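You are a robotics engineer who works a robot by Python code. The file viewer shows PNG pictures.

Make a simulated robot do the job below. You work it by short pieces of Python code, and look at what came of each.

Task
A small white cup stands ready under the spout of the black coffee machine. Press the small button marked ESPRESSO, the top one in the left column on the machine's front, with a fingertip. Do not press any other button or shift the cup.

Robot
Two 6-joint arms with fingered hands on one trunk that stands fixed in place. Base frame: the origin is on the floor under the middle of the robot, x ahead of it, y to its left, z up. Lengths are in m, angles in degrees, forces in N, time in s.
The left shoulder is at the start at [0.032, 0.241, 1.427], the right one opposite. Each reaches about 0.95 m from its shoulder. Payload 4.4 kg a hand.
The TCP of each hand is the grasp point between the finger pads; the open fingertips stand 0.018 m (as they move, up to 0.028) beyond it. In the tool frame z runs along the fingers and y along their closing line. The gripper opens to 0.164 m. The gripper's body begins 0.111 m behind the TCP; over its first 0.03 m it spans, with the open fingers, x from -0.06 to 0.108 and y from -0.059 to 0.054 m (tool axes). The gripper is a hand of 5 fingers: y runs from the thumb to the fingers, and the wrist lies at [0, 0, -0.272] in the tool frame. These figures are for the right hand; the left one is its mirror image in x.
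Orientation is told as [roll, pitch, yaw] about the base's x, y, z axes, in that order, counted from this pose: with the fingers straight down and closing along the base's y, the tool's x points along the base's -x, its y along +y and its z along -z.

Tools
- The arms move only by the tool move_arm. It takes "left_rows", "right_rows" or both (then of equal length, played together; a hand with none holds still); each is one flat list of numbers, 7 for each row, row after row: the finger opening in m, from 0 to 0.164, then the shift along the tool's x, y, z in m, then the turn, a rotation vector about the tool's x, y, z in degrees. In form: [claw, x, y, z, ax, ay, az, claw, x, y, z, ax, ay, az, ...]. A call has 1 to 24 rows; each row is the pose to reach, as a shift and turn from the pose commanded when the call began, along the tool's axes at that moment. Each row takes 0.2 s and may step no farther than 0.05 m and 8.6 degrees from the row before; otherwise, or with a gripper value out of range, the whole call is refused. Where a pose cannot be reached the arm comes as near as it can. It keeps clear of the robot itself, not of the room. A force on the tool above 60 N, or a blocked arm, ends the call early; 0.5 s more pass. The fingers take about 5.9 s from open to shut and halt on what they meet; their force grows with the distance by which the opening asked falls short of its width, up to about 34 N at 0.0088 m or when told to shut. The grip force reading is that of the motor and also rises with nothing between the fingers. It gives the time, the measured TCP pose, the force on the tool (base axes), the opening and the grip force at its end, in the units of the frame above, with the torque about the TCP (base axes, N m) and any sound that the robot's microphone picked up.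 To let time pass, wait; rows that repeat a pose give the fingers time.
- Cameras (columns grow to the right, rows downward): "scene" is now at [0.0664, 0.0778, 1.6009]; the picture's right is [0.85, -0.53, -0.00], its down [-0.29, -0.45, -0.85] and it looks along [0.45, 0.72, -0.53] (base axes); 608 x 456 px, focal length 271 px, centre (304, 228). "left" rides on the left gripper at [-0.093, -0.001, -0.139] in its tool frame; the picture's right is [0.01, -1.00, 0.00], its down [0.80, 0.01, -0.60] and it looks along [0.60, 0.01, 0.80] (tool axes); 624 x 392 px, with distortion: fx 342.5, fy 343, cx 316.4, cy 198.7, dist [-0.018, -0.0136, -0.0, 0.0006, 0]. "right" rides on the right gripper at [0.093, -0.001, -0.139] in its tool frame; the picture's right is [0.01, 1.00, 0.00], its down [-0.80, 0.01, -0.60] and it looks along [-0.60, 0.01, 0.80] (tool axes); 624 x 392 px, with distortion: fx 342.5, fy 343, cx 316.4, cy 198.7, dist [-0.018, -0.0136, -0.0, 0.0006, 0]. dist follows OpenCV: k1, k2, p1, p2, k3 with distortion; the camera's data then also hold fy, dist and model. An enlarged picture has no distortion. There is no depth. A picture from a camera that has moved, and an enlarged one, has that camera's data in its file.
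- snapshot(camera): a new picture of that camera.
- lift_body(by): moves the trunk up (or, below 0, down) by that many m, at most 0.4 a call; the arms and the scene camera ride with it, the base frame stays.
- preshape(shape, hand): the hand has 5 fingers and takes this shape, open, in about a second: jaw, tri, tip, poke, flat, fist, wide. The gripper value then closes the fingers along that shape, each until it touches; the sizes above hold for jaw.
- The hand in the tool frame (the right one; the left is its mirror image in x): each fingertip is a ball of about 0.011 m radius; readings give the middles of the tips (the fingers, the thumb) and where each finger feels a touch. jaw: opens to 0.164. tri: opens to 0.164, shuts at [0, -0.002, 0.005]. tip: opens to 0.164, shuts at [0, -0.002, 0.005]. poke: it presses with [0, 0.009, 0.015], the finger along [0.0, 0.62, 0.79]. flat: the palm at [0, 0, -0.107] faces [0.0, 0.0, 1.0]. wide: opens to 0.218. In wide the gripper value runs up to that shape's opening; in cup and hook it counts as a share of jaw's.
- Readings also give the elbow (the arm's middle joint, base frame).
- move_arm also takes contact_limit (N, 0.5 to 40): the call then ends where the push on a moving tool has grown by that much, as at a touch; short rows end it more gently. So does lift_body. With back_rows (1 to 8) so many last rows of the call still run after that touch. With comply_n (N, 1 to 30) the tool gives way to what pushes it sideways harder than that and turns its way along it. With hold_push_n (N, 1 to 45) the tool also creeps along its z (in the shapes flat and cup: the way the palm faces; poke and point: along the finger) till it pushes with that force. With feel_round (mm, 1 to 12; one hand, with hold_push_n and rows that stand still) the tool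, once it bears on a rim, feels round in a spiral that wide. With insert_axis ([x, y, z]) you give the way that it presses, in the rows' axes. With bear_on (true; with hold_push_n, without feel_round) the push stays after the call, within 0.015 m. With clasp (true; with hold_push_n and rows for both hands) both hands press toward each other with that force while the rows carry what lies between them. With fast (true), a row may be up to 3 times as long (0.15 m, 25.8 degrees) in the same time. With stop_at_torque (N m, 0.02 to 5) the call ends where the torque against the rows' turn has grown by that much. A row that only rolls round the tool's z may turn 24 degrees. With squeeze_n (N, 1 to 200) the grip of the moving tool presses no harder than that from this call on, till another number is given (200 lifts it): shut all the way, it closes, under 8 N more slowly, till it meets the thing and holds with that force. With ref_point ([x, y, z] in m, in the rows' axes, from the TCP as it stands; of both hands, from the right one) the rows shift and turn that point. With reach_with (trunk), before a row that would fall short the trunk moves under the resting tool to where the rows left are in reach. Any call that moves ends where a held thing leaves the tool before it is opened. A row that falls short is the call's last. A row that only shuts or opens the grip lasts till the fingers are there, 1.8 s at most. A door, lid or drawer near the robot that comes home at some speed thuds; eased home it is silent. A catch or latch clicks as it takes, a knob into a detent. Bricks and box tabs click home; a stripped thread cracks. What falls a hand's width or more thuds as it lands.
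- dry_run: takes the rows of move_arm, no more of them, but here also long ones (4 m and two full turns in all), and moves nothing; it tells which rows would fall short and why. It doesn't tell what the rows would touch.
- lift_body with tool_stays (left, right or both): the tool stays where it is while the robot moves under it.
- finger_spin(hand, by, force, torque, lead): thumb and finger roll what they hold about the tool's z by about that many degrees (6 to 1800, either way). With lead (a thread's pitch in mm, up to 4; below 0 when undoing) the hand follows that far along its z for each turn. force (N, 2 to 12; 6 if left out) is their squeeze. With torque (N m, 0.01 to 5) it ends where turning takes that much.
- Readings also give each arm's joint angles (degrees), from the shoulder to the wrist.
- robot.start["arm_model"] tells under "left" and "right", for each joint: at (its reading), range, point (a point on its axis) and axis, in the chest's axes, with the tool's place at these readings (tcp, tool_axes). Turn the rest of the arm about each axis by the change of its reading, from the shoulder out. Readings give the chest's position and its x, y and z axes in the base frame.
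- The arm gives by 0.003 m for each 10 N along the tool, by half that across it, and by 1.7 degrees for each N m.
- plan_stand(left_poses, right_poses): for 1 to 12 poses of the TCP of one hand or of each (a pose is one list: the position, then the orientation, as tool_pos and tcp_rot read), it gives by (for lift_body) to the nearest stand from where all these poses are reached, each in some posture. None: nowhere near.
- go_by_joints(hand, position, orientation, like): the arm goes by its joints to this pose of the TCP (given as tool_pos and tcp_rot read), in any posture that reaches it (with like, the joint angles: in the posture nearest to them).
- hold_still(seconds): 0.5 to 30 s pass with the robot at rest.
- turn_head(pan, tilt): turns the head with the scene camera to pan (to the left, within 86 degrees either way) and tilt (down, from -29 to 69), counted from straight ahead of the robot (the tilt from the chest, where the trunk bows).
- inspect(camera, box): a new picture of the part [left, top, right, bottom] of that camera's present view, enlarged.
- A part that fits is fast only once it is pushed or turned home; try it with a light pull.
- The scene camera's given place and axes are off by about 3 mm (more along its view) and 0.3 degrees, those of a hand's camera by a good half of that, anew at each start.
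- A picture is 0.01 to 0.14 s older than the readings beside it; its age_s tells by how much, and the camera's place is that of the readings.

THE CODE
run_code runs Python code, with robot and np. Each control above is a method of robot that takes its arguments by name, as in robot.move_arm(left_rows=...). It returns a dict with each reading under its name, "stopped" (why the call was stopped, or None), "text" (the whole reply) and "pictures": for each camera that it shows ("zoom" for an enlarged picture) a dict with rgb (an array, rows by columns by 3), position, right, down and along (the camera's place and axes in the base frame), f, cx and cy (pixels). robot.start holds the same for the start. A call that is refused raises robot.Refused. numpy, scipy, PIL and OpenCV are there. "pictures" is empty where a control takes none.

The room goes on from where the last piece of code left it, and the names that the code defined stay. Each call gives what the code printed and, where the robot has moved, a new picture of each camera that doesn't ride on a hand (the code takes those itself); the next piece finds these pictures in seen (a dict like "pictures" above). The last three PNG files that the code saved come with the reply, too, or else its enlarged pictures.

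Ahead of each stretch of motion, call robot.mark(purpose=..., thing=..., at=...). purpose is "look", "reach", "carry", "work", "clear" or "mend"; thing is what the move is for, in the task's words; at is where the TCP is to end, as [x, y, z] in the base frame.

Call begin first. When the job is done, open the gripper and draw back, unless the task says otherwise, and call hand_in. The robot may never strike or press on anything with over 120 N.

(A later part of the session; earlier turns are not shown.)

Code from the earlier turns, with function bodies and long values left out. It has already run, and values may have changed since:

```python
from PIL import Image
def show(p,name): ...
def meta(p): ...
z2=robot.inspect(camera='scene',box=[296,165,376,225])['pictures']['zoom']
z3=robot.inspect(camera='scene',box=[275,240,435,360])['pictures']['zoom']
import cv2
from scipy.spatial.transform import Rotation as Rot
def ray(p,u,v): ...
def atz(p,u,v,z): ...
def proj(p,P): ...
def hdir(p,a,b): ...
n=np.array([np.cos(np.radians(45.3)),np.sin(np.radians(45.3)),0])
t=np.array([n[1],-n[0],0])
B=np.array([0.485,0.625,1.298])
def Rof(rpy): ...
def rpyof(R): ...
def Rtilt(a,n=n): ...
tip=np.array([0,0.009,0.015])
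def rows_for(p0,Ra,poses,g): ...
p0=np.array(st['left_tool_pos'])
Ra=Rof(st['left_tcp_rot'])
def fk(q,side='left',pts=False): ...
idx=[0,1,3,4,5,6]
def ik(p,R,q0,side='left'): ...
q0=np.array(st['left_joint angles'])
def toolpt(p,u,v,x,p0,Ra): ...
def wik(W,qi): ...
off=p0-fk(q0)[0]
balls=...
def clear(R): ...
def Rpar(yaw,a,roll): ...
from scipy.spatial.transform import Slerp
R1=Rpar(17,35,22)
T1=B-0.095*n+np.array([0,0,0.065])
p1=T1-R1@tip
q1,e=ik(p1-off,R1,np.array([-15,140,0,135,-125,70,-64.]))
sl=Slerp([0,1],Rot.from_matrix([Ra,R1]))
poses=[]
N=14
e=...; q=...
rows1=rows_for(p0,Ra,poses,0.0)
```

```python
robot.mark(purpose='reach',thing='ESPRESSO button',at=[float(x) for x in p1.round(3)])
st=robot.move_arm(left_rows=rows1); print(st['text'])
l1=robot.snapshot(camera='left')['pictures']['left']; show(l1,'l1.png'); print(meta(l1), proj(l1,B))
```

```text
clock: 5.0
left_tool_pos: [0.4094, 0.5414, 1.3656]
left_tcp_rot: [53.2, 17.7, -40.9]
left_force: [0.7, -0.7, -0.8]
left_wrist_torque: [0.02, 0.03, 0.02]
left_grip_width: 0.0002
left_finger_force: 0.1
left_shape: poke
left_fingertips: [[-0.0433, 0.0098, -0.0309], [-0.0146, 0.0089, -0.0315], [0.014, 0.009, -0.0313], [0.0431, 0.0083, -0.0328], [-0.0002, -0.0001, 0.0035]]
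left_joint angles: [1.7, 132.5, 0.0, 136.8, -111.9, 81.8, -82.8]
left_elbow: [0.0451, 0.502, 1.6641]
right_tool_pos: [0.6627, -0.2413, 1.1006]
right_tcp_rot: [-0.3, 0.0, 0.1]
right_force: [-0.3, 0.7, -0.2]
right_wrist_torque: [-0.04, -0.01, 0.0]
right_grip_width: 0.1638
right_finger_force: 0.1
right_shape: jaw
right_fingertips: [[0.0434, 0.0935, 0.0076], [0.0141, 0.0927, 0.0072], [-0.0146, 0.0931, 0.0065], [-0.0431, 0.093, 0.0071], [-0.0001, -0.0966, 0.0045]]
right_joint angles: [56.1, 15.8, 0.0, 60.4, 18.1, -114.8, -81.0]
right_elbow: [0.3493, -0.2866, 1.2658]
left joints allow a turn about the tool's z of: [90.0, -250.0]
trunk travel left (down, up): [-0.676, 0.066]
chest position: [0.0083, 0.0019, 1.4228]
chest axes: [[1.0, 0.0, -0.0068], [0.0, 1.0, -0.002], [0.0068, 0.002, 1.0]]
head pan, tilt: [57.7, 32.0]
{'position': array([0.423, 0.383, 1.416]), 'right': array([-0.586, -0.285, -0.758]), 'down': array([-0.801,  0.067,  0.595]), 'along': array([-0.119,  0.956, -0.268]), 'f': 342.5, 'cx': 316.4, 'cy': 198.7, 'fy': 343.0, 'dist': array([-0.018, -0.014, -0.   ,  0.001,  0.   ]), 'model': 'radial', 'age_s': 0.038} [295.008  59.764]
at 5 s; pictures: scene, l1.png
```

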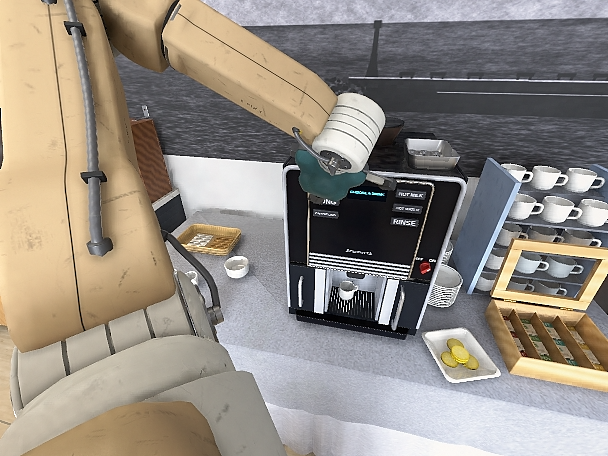

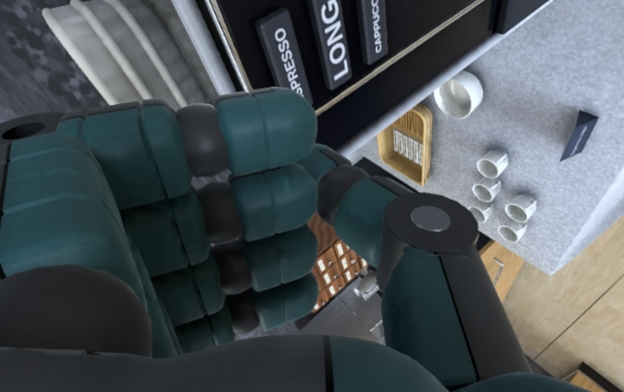

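```python
zl1=robot.inspect(camera='left',box=[230,0,420,120])['pictures']['zoom']; print(meta(zl1))
Image.fromarray(zl1['rgb']).resize((1248,776),Image.LANCZOS).save('zl1.png')
Image.fromarray(z2['rgb']).resize((1216,912),Image.LANCZOS).save('z2b.png')
```

```text
{'position': array([0.423, 0.383, 1.416]), 'right': array([-0.586, -0.285, -0.758]), 'down': array([-0.801,  0.067,  0.595]), 'along': array([-0.119,  0.956, -0.268]), 'f': 1093.2, 'cx': 284.4, 'cy': 639.5, 'age_s': 0.038}
at 5 s; pictures: zl1.png, z2b.png
```

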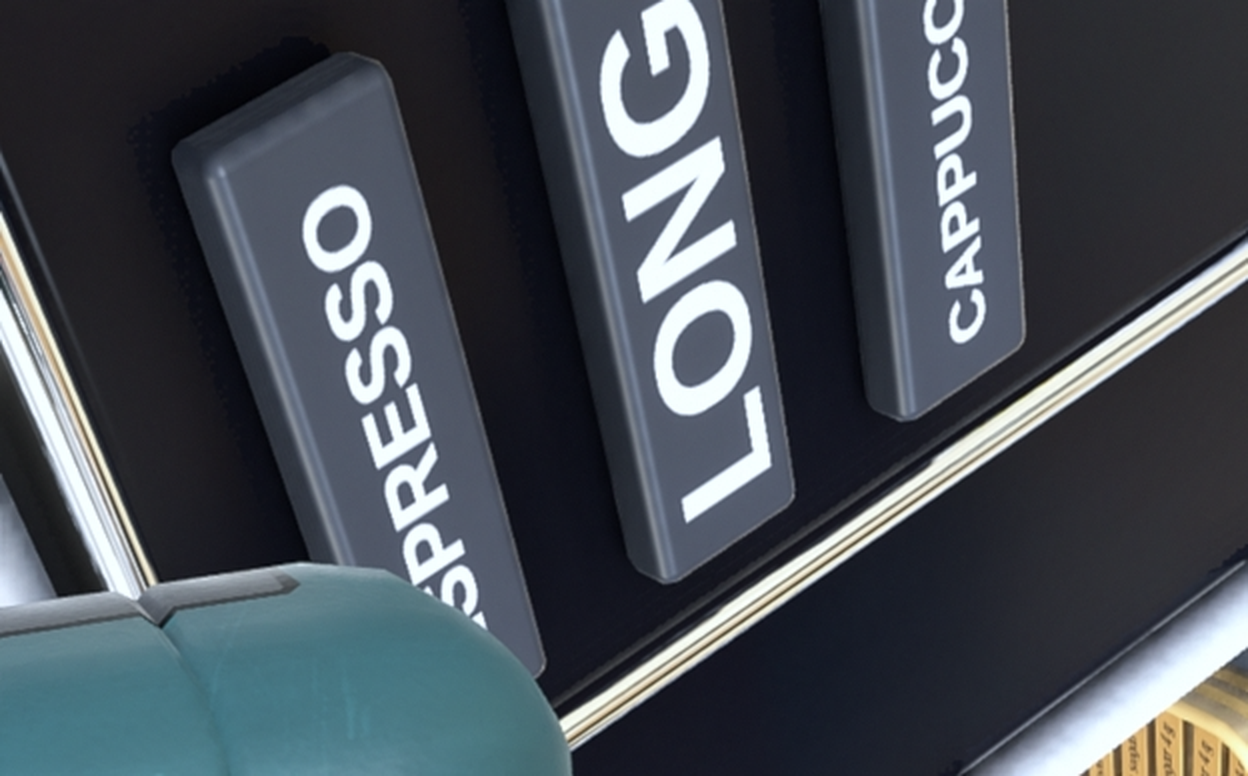

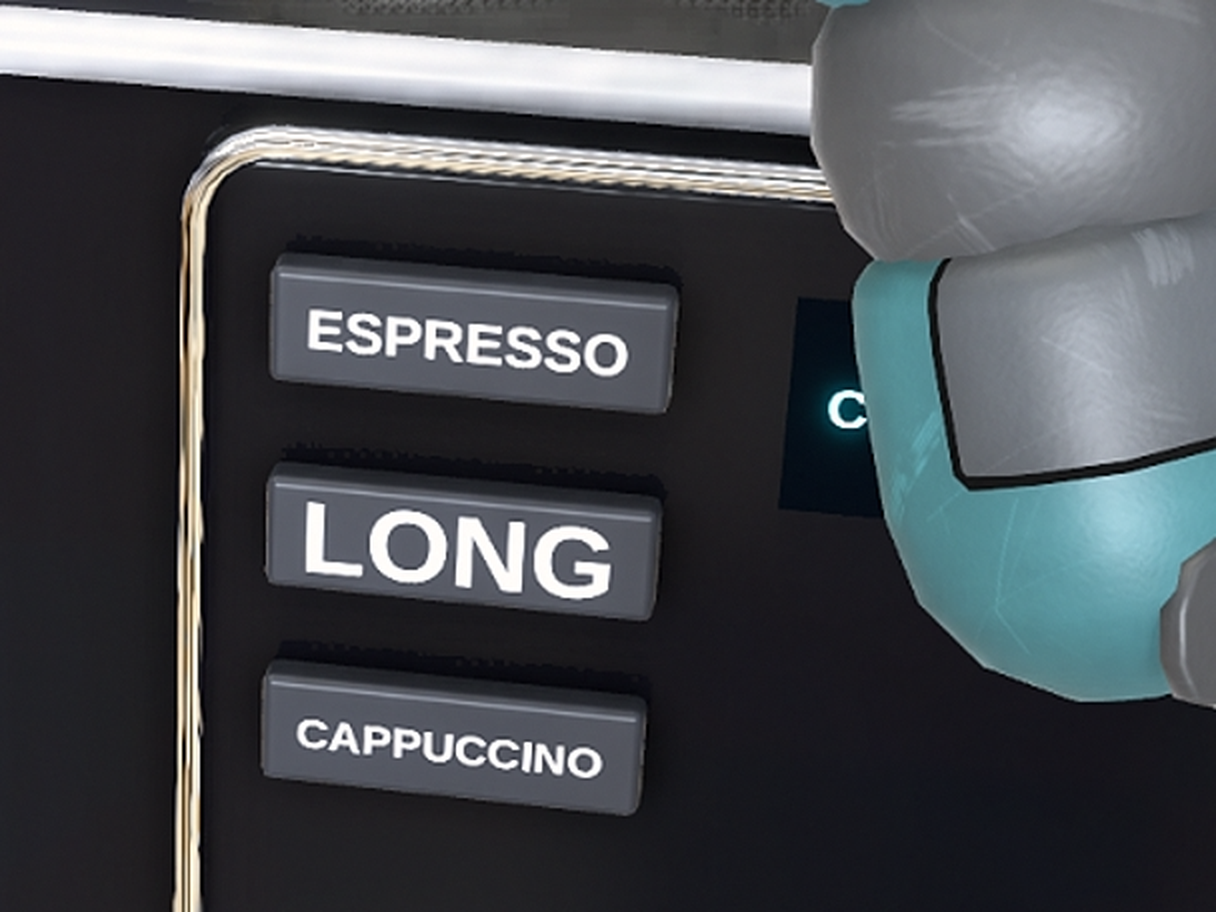

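```python
def tri(rs):
    A=np.zeros((3,3));b=np.zeros(3)
    for o,d in rs:
        M=np.eye(3)-np.outer(d,d);A+=M;b+=M@o
    P=np.linalg.solve(A,b); return P,[round(float(np.linalg.norm(np.cross(P-o,d))),4) for o,d in rs]
pairs={'O':((336,228),(606,355)),'E':((393,428),(486,347)),'LO':((703,348),(408,546)),'L':((688,521),(307,503)),'C':((967,322),(312,734)),'G':((655,75),(572,563))}
for k,(a,b) in pairs.items():
    P,e=tri([ray(zl1,a[0]/2,a[1]/2),ray(z2,b[0]/2,b[1]/2)]); print(k,P,e,round(P@n,4),round(P@t,4))
ns=np.mean([tri([ray(zl1,a[0]/2,a[1]/2),ray(z2,b[0]/2,b[1]/2)])[0]@n for a,b in pairs.values()])
def onp(p,u,v):
    o,d=ray(p,u,v); return o+d*(ns-o@n)/(d@n)
for uv in [(273,270),(674,300),(668,412),(273,378)]: P=onp(z2,uv[0]/2,uv[1]/2); print('S',round(P@t,4),round(P[2],4))
for uv in [(215,172),(385,65),(545,672)]: P=onp(zl1,uv[0]/2,uv[1]/2); print('L',round(P@t,4),round(P[2],4))
Bs=onp(z2,234,171.5); Bl=(onp(zl1,215/2,172/2)+onp(zl1,545/2,672/2))/2; print(Bs,Bl)
B=0.35*Bs+0.65*Bl; print(B)
cp=np.array(st['chest position']); CA=np.array(st['chest axes']).T
qc=np.array(st['left_joint angles']); pc=np.array(st['left_tool_pos']); Rc=Rof(st['left_tcp_rot'])
off=pc-fk(qc)[0]; print(off, pc-p1, Rot.from_matrix(R1.T@Rc).as_rotvec(degrees=True))
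for yaw,a,ro in [(10,22,22),(12,25,22),(13,27,24),(14,28,25)]:
    R2=Rpar(yaw,a,ro); q=qc; out=[]
    for d in (0.04,0.0,-0.015):
        q,e=ik(B-d*n-R2@tip-off,R2,q); out.append((q[idx].round().astype(int).tolist(),round(float(e),3)))
    print(yaw,a,ro,round(clear(R2),3),R2.T@n,out)
```

```text
O [0.499 0.603 1.304] [0.0027, 0.0027] 0.7795 -0.0699
E [0.481 0.615 1.306] [0.0033, 0.0033] 0.7755 -0.0908
LO [0.472 0.625 1.263] [0.0018, 0.0018] 0.7765 -0.1038
L [0.458 0.636 1.271] [0.0021, 0.0021] 0.7744 -0.1223
C [0.459 0.635 1.222] [0.0013, 0.0013] 0.7742 -0.1204
G [0.497 0.608 1.26 ] [0.0014, 0.0014] 0.7816 -0.0741
S -0.1293 1.3129
S -0.0581 1.3135
S -0.0577 1.2922
S -0.1289 1.2921
L -0.0577 1.3194
L -0.0569 1.2975
L -0.1312 1.298
[0.48  0.618 1.302] [0.479 0.619 1.309]
[0.48  0.619 1.306]
[ 0.007  0.003 -0.003] [ 0.002 -0.003  0.001] [-0.307 -0.218 -0.049]
10 22 22 0.02 [-0.023  0.407  0.913] [([-24, 136, 138, -144, 79, -62], 0.0), ([-27, 138, 130, -144, 72, -64], 0.0), ([-28, 139, 127, -144, 70, -64], 0.0)]
12 25 22 0.016 [-0.038  0.461  0.887] [([-22, 138, 136, -137, 75, -64], 0.0), ([-25, 140, 129, -138, 69, -65], 0.0), ([-27, 141, 126, -138, 67, -66], 0.0)]
13 27 24 0.014 [-0.026  0.496  0.868] [([-21, 138, 135, -134, 74, -68], 0.0), ([-24, 140, 128, -134, 68, -70], 0.0), ([-26, 141, 125, -134, 65, -70], 0.0)]
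14 28 25 0.013 [-0.027  0.515  0.857] [([-20, 140, 134, -131, 72, -69], 0.0), ([-24, 141, 127, -132, 66, -71], 0.0), ([-26, 142, 124, -132, 64, -71], 0.0)]
at 5 s; pictures: none, as the robot has not moved
```

```python
B=np.array([B[0],B[1],1.3085])
R2=Rpar(10,22,22); p2=B-0.02*n-R2@tip
sl=Slerp([0,1],Rot.from_matrix([R1,R2])); Ta=p1+R1@tip; Tb=B-0.02*n; Tm=B-0.055*n+np.array([0,0,0.008])
poses=[];q=qc;N=9
for k in range(1,N+1):
    u=k/N;s=u*u*(3-2*u); R=sl(s).as_matrix(); T=(1-s)**2*Ta+2*s*(1-s)*Tm+s*s*Tb
    p=T-R@tip; q,e=ik(p-off,R,q); poses.append((p,R)); print(q.round(),round(e,4))
rows2=rows_for(p1,R1,poses,0.0)
d=robot.dry_run(left_rows=rows2)['text']; print(d)
if d.startswith('every row'):
    robot.mark(purpose='reach',thing='ESPRESSO button',at=[float(x) for x in p2.round(3)])
    st=robot.move_arm(left_rows=rows2); print(st['text'])
    pc=np.array(st['left_tool_pos']); Rc=Rof(st['left_tcp_rot']); T=pc+Rc@tip
    print('tip',T,(T-B)@n,(T-B)@t,T[2]-B[2],pc-p2)
    l2=robot.snapshot(camera='left')['pictures']['left']; show(l2,'l2.png'); print(proj(l2,B))
    zl2=robot.inspect(camera='left',box=[220,60,440,220])['pictures']['zoom']; print(meta(zl2),proj(zl2,B)*2,proj(zl2,T)*2)
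    Image.fromarray(zl2['rgb']).resize((1248,776),Image.LANCZOS).save('zl2.png')
```

```text
[   2.  130.    0.  137. -113.   84.  -84.] 0.0
[  -1.  130.    0.  137. -117.   83.  -82.] 0.0
[  -5.  130.    0.  137. -121.   82.  -79.] 0.0
[  -9.  131.    0.  137. -127.   80.  -76.] 0.0
[ -14.  133.    0.  137. -132.   78.  -72.] 0.0
[ -18.  134.    0.  136. -137.   77.  -69.] 0.0
[ -22.  135.    0.  135. -141.   76.  -66.] 0.0
[ -24.  136.    0.  134. -143.   76.  -65.] 0.0
[ -24.  136.    0.  134. -144.   76.  -64.] 0.0
every row is in reach
left fingertips at the last pose, as now bent (base frame): [[0.469, 0.538, 1.314], [0.45, 0.557, 1.324], [0.43, 0.575, 1.334], [0.411, 0.594, 1.344], [0.455, 0.593, 1.308]]
clock: 7.4
left_tool_pos: [0.4539, 0.5883, 1.3053]
left_tcp_rot: [66.4, 20.4, -43.6]
left_force: [-0.6, 0.5, -1.1]
left_wrist_torque: [0.0, -0.01, -0.01]
left_grip_width: 0.0002
left_finger_force: 0.0
left_shape: poke
left_fingertips: [[-0.0433, 0.0098, -0.0309], [-0.0146, 0.0089, -0.0315], [0.014, 0.009, -0.0313], [0.0431, 0.0083, -0.0328], [-0.0002, -0.0001, 0.0035]]
left_joint angles: [-25.2, 137.6, 0.0, 134.2, -143.9, 75.2, -62.5]
left_elbow: [0.114, 0.4864, 1.658]
right_tool_pos: [0.663, -0.2419, 1.1002]
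right_tcp_rot: [-0.3, 0.0, 0.1]
right_force: [0.2, 0.8, -0.3]
right_wrist_torque: [0.01, 0.02, -0.02]
right_grip_width: 0.1638
right_finger_force: 0.1
right_shape: jaw
right_fingertips: [[0.0434, 0.0935, 0.0076], [0.0141, 0.0927, 0.0072], [-0.0146, 0.0931, 0.0065], [-0.0431, 0.093, 0.0071], [-0.0001, -0.0966, 0.0045]]
right_joint angles: [56.1, 15.8, 0.0, 60.5, 18.1, -114.8, -80.9]
right_elbow: [0.3493, -0.2866, 1.2658]
left joints allow a turn about the tool's z of: [110.0, -230.0]
trunk travel left (down, up): [-0.676, 0.066]
chest position: [0.0091, 0.0022, 1.4229]
chest axes: [[1.0, 0.0, -0.0073], [0.0, 1.0, -0.0017], [0.0073, 0.0017, 1.0]]
head pan, tilt: [57.7, 32.0]
tip [0.466 0.6   1.307] -0.022156925079383827 0.0035309857960473005 -0.001098586525548395 [ 0.001 -0.004 -0.001]
[289.791 152.224]
{'position': array([0.445, 0.424, 1.326]), 'right': array([-0.516, -0.062, -0.854]), 'down': array([-0.856,  0.06 ,  0.513]), 'along': array([ 0.019,  0.996, -0.084]), 'f': 828.0, 'cx': 278.9, 'cy': 336.9, 'age_s': 0.024} [429.052 449.294] [497.869 514.996]
at 7 s; pictures: scene, l2.png, zl2.png
```

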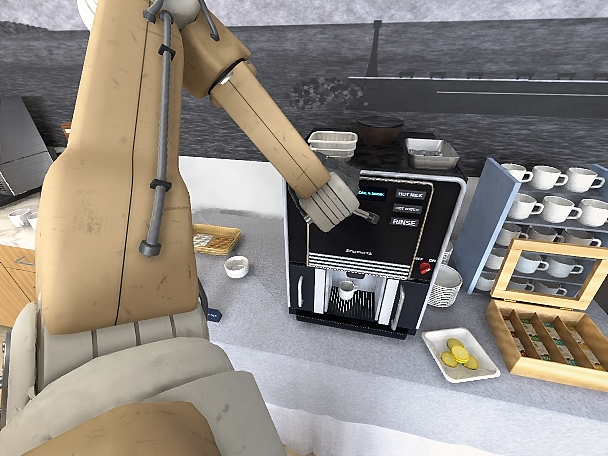

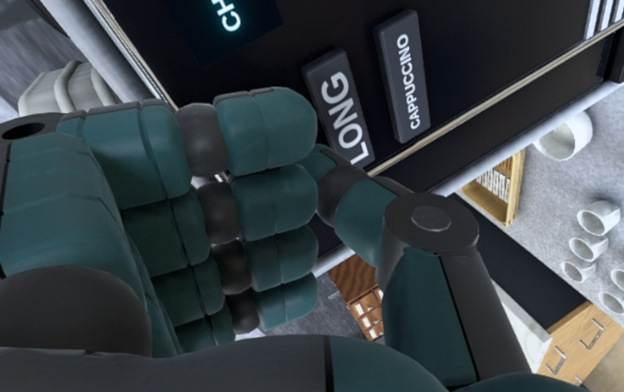

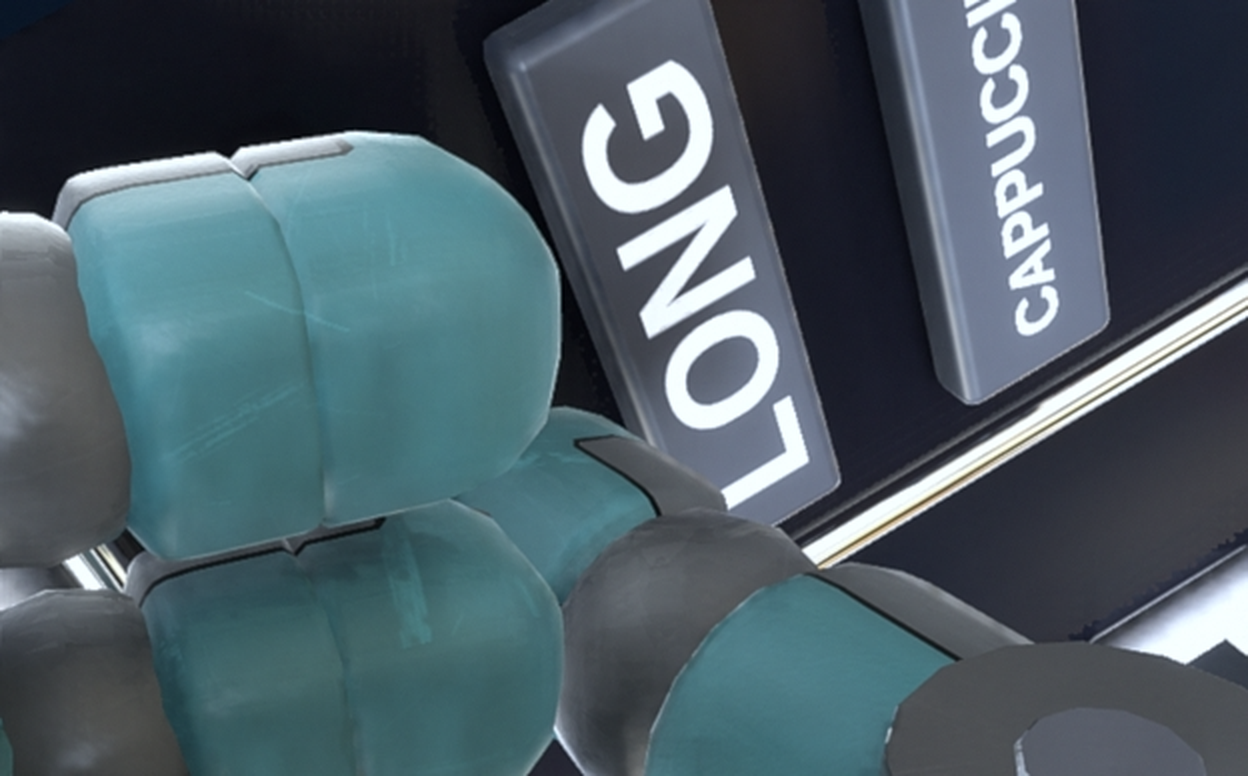

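```python
for k,c in {'LO':(722,368),'G':(648,137),'C':(1036,310)}.items():
    a,b=pairs[k]
    P,e=tri([ray(zl1,a[0]/2,a[1]/2),ray(z2,b[0]/2,b[1]/2),ray(zl2,c[0]/2,c[1]/2)]); print(k,P,e,round(P@n,4),round(P@t,4))
    P,e=tri([ray(zl1,a[0]/2,a[1]/2),ray(zl2,c[0]/2,c[1]/2)]); print('  hand only',P,e,round(P@n,4),round(P@t,4), onp(zl2,c[0]/2,c[1]/2),onp(zl1,a[0]/2,a[1]/2))
print('pitch',onp(z2,234,171.5)[2]-onp(z2,204,273)[2])
print('thumb centre',pc+Rc@np.array(st['left_fingertips'][4]))
```

```text
LO [0.469 0.618 1.27 ] [0.0014, 0.0043, 0.0037] 0.7691 -0.1008
  hand only [0.469 0.607 1.276] [0.0, 0.0] 0.7614 -0.0941 [0.471 0.627 1.271] [0.472 0.626 1.265]
G [0.492 0.598 1.268] [0.0014, 0.0045, 0.0041] 0.7711 -0.0708
  hand only [0.49  0.587 1.276] [0.0001, 0.0001] 0.7615 -0.0643 [0.495 0.604 1.271] [0.495 0.603 1.265]
C [0.457 0.631 1.227] [0.0008, 0.0032, 0.003] 0.7706 -0.119
  hand only [0.457 0.621 1.235] [0.0001, 0.0001] 0.7626 -0.112 [0.458 0.64  1.226] [0.459 0.639 1.221]
pitch 0.04110035572257531
thumb centre [0.456 0.591 1.304]
at 7 s; pictures: none, as the robot has not moved
```

```python
corr=np.array([0,0,0.009])+0.002*t
poses=[(p2+0.5*corr+0.001*n,R2),(p2+corr+0.0025*n,R2)]
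dd=0.0025
for k in range(18):
    dd+=0.0015; poses.append((p2+corr+dd*n,R2))
for b in (0.008,0.022,0.035): poses.append((p2+corr+(dd-b)*n,R2))
rows3=rows_for(p2,R2,poses,0.0)
d=robot.dry_run(left_rows=rows3)['text']; print(d)
if d.startswith('every row'):
    robot.mark(purpose='work',thing='ESPRESSO button',at=[float(x) for x in (p2+corr+0.012*n).round(3)])
    st=robot.move_arm(left_rows=rows3,contact_limit=7,back_rows=3); print(st['text'])
    pc=np.array(st['left_tool_pos']); Rc=Rof(st['left_tcp_rot']); T=pc+Rc@tip
    print('tip',T,T@n,T@t)
    l3=robot.snapshot(camera='left')['pictures']['left']; show(l3,'l3.png')
    show(robot.inspect(camera='scene',box=[270,160,470,340])['pictures']['zoom'],'zp1.png')
```

```text
every row is in reach
left fingertips at the last pose, as now bent (base frame): [[0.467, 0.533, 1.323], [0.447, 0.552, 1.333], [0.428, 0.57, 1.343], [0.408, 0.588, 1.353], [0.452, 0.587, 1.317]]
clock: 10.6
left_tool_pos: [0.4357, 0.5681, 1.3154]
left_tcp_rot: [66.4, 20.4, -43.6]
left_force: [-0.7, -0.1, 0.4]
left_wrist_torque: [-0.01, 0.03, -0.02]
left_grip_width: 0.0002
left_finger_force: 0.0
left_shape: poke
left_fingertips: [[-0.0433, 0.0098, -0.0309], [-0.0146, 0.0089, -0.0315], [0.014, 0.009, -0.0313], [0.0431, 0.0083, -0.0328], [0.0006, -0.0001, 0.0038]]
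left_joint angles: [-20.9, 136.0, 0.0, 139.4, -142.1, 80.0, -63.7]
left_elbow: [0.1059, 0.4957, 1.6588]
right_tool_pos: [0.6633, -0.2414, 1.1003]
right_tcp_rot: [-0.3, 0.0, 0.1]
right_force: [0.0, 0.7, 0.0]
right_wrist_torque: [-0.03, 0.0, -0.01]
right_grip_width: 0.1638
right_finger_force: 0.1
right_shape: jaw
right_fingertips: [[0.0434, 0.0935, 0.0076], [0.0141, 0.0927, 0.0072], [-0.0146, 0.0931, 0.0065], [-0.0431, 0.093, 0.0071], [-0.0001, -0.0966, 0.0045]]
right_joint angles: [56.1, 15.8, 0.0, 60.4, 18.0, -114.8, -81.0]
right_elbow: [0.348, -0.2818, 1.2619]
left joints allow a turn about the tool's z of: [110.0, -230.0]
a touch in row 8; it went on from row 21
trunk travel left (down, up): [-0.676, 0.066]
chest position: [0.0091, 0.0023, 1.4229]
chest axes: [[1.0, 0.0, -0.0073], [0.0, 1.0, -0.0018], [0.0073, 0.0018, 1.0]]
head pan, tilt: [57.7, 32.0]
heard: click
tip [0.448 0.58  1.318] 0.7276346411924124 -0.08945488366518757
at 11 s; pictures: scene, l3.png, zp1.png
```

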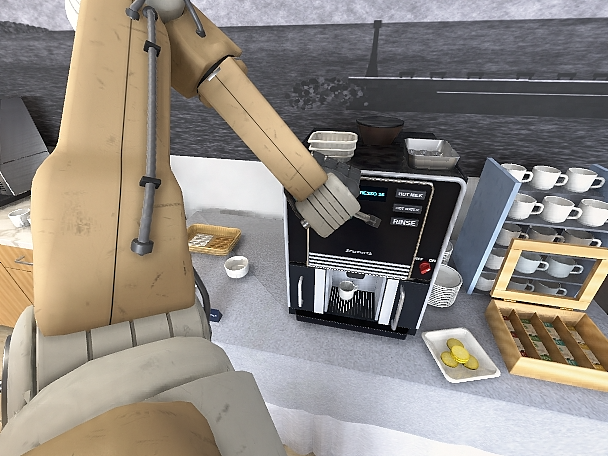

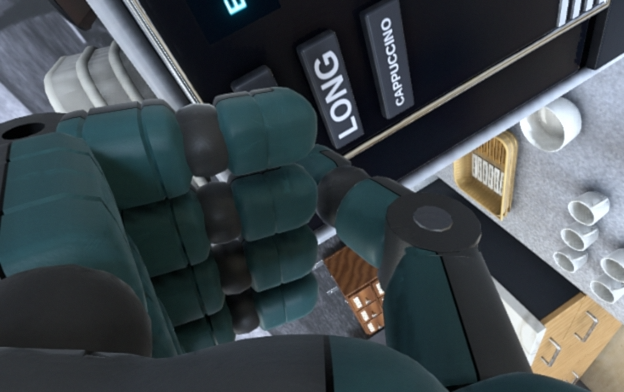

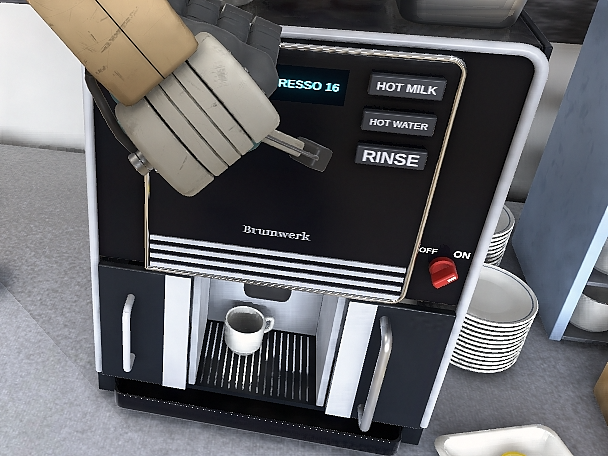

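```python
qc=np.array(st['left_joint angles']); off=pc-fk(qc)[0]
r4=np.array(rows1).reshape(-1,7)[3]
pe=p0+Ra@r4[1:4]+np.array([0,0.008,0]); Re=Ra@Rot.from_rotvec(r4[4:],degrees=True).as_matrix()
qe,e=ik(pe-off,Re,np.array([26,144,0,119,-40,93,-74.])); print(pe,qe,e)
sl=Slerp([0,1],Rot.from_matrix([Rc,Re])); q=qc; poses=[]; N=16; ok=True
for k in range(1,N+1):
    u=k/N; s=u*u*(3-2*u)
    pj,Rj=fk(qc+(qe-qc)*s); pj=pj+off
    pl=pc+(pe-pc)*s; Rl=sl(s).as_matrix(); w=0.85
    p=pl+w*(pj-pl); R=Rl@Rot.from_rotvec(w*Rot.from_matrix(Rl.T@Rj).as_rotvec()).as_matrix()
    q,e=ik(p-off,R,q); poses.append((p,R))
    front=max([(p+R@c)@n+rr for c,rr in balls]+[(p+R@tip)@n]); ok&= front<0.735 and e<0.002
    print(p,q.round(),round(e,4),round(front,3))
rows4=rows_for(pc,Rc,poses,0.0)
d=robot.dry_run(left_rows=rows4)['text']; print(d,ok)
if ok and d.startswith('every row'):
    robot.mark(purpose='clear',thing='ESPRESSO button',at=[float(x) for x in pe.round(3)])
    st=robot.move_arm(left_rows=rows4); print(st['stopped'],st['left_tool_pos'])
    if st['stopped'] is None:
        st=robot.preshape(shape='jaw',hand='left')
    print(st['text'])
    show(robot.inspect(camera='scene',box=[270,150,480,350])['pictures']['zoom'],'zp2.png')
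    show(robot.inspect(camera='scene',box=[275,240,435,360])['pictures']['zoom'],'zp3.png')
```

```text
[0.277 0.393 1.465] [ 27.878 142.593   0.    119.072 -42.503  95.773 -73.204] 9.486376193284021e-17
[0.434 0.569 1.318] [ -20.  136.    0.  139. -141.   80.  -64.] 0.0 0.727
[0.43  0.572 1.324] [ -18.  136.    0.  139. -138.   81.  -64.] 0.0 0.727
[0.423 0.575 1.333] [ -16.  136.    0.  138. -133.   81.  -65.] 0.0 0.724
[0.413 0.577 1.345] [ -12.  137.    0.  137. -126.   82.  -66.] 0.0 0.718
[0.401 0.577 1.357] [  -8.  137.    0.  136. -118.   83.  -67.] 0.0 0.709
[0.386 0.572 1.369] [  -4.  138.    0.  134. -109.   84.  -68.] 0.0 0.702
[0.371 0.561 1.381] [   1.  139.    0.  132. -100.   85.  -68.] 0.0 0.693
[0.355 0.546 1.391] [  5. 140.   0. 130. -91.  87. -69.] 0.0 0.681
[0.34  0.526 1.402] [  9. 140.   0. 128. -81.  88. -70.] 0.0 0.665
[0.326 0.502 1.413] [ 14. 141.   0. 126. -73.  90. -71.] 0.0 0.647
[0.313 0.476 1.424] [ 17. 142.   0. 124. -64.  91. -72.] 0.0 0.627
[0.302 0.45  1.436] [ 21. 142.   0. 122. -57.  93. -73.] 0.0 0.608
[0.292 0.428 1.447] [ 24. 142.   0. 121. -51.  94. -73.] 0.0 0.59
[0.284 0.409 1.456] [ 26. 142.   0. 120. -47.  95. -73.] 0.0 0.575
[0.279 0.397 1.463] [ 27. 143.   0. 119. -44.  96. -73.] 0.0 0.565
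[0.277 0.393 1.465] [ 28. 143.   0. 119. -43.  96. -73.] 0.0 0.561
every row is in reach
left fingertips at the last pose, as now bent (base frame): [[0.317, 0.388, 1.5], [0.289, 0.392, 1.501], [0.261, 0.396, 1.501], [0.232, 0.399, 1.501], [0.274, 0.392, 1.464]] True
None [0.2736, 0.3914, 1.4675]
clock: 15.7
left_tool_pos: [0.2739, 0.3914, 1.4666]
left_tcp_rot: [12.0, 0.2, -7.6]
left_force: [-0.1, 0.4, -0.3]
left_wrist_torque: [0.01, -0.03, -0.02]
left_grip_width: 0.16
left_finger_force: 0.1
left_shape: jaw
left_fingertips: [[-0.0432, 0.0859, 0.0085], [-0.0149, 0.0857, 0.0077], [0.0141, 0.0858, 0.0072], [0.0428, 0.0859, 0.0077], [-0.0001, -0.0858, 0.008]]
left_joint angles: [28.9, 142.0, 0.0, 119.7, -42.7, 96.3, -72.5]
left_elbow: [-0.0396, 0.4589, 1.6933]
right_tool_pos: [0.6629, -0.2416, 1.1004]
right_tcp_rot: [-0.3, 0.0, 0.1]
right_force: [-0.1, 1.0, 0.0]
right_wrist_torque: [-0.01, -0.02, -0.01]
right_grip_width: 0.1638
right_finger_force: 0.1
right_shape: jaw
right_fingertips: [[0.0434, 0.0935, 0.0076], [0.0141, 0.0927, 0.0072], [-0.0146, 0.0931, 0.0065], [-0.0431, 0.093, 0.0071], [-0.0001, -0.0966, 0.0045]]
right_joint angles: [56.3, 15.8, 0.0, 60.0, 18.0, -114.6, -81.0]
right_elbow: [0.3502, -0.2793, 1.2695]
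trunk travel left (down, up): [-0.676, 0.066]
chest position: [0.0088, 0.0014, 1.4234]
chest axes: [[1.0, 0.0, -0.0063], [0.0, 1.0, -0.0014], [0.0063, 0.0014, 1.0]]
head pan, tilt: [57.7, 32.0]
at 16 s; pictures: scene, zp2.png, zp3.png
```

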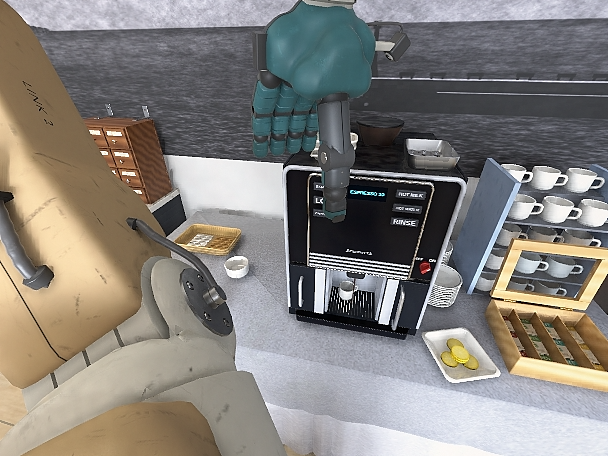

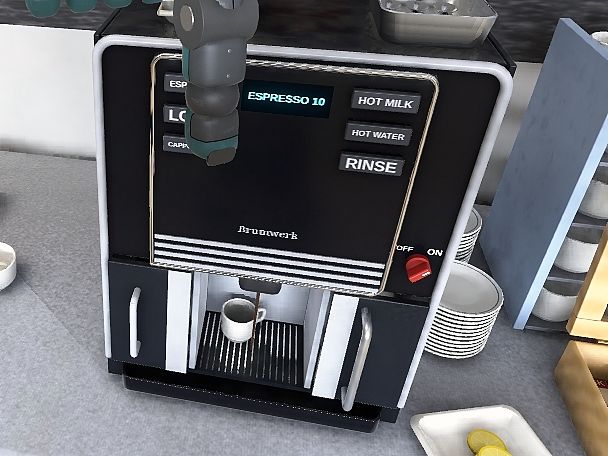

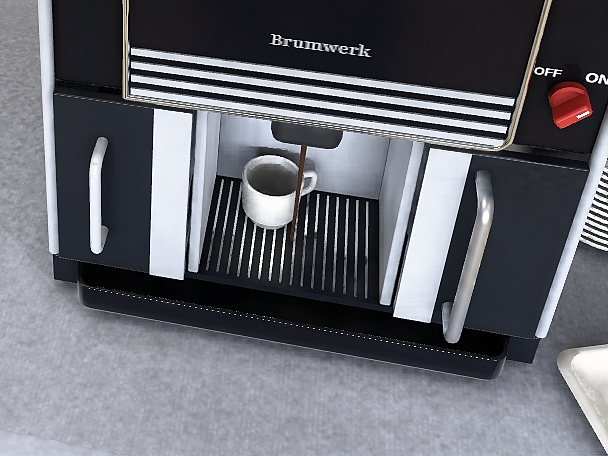

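```python
show(robot.inspect(camera='scene',box=[315,265,390,321])['pictures']['zoom'],'c1.png')
st=robot.hold_still(seconds=12); print(st['clock'],st['text'].splitlines()[-1])
show(robot.inspect(camera='scene',box=[315,265,390,321])['pictures']['zoom'],'c2.png')
ze=robot.inspect(camera='scene',box=[275,240,435,360])['pictures']['zoom']
g=lambda p:cv2.cvtColor(p['rgb'],cv2.COLOR_RGB2GRAY)
for nm,(x0,y0,x1,y1) in {'cup':(240,152,320,230),'logo':(265,28,378,62)}.items():
    m=cv2.matchTemplate(g(ze),g(z3)[y0:y1,x0:x1],cv2.TM_CCOEFF_NORMED); _,v,_,loc=cv2.minMaxLoc(m); print(nm,loc[0]-x0,loc[1]-y0,round(v,3))
show(robot.inspect(camera='scene',box=[270,150,480,350])['pictures']['zoom'],'c3.png')
```

```text
27.7 head pan, tilt: [57.7, 32.0]
cup 0 0 0.993
logo 0 0 0.99
at 28 s; pictures: scene, c1.png, c2.png, c3.png
```

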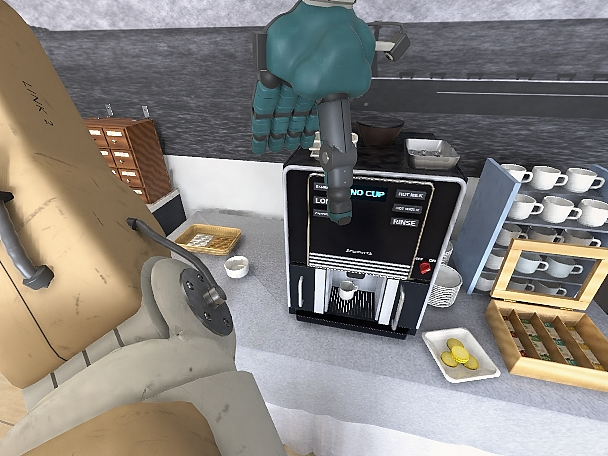

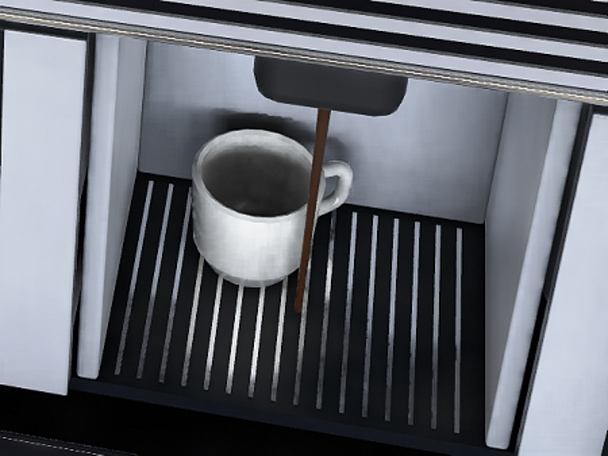

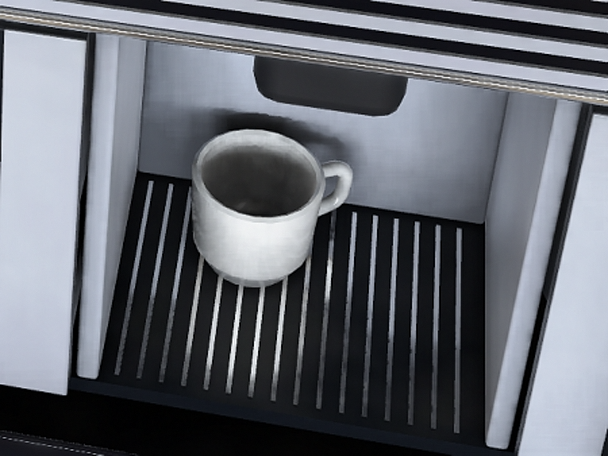

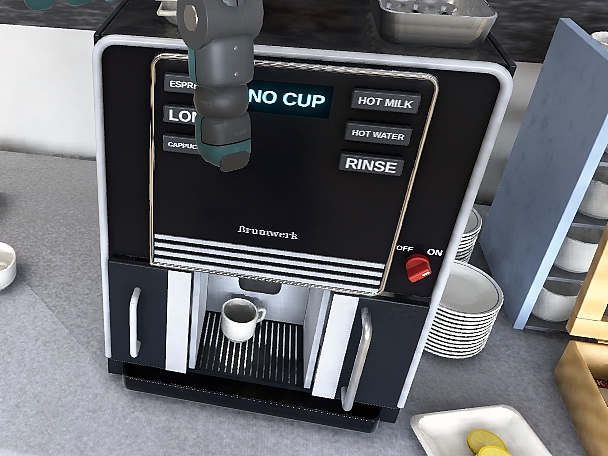

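Request:
hand_in()

```text
Handed in.
```

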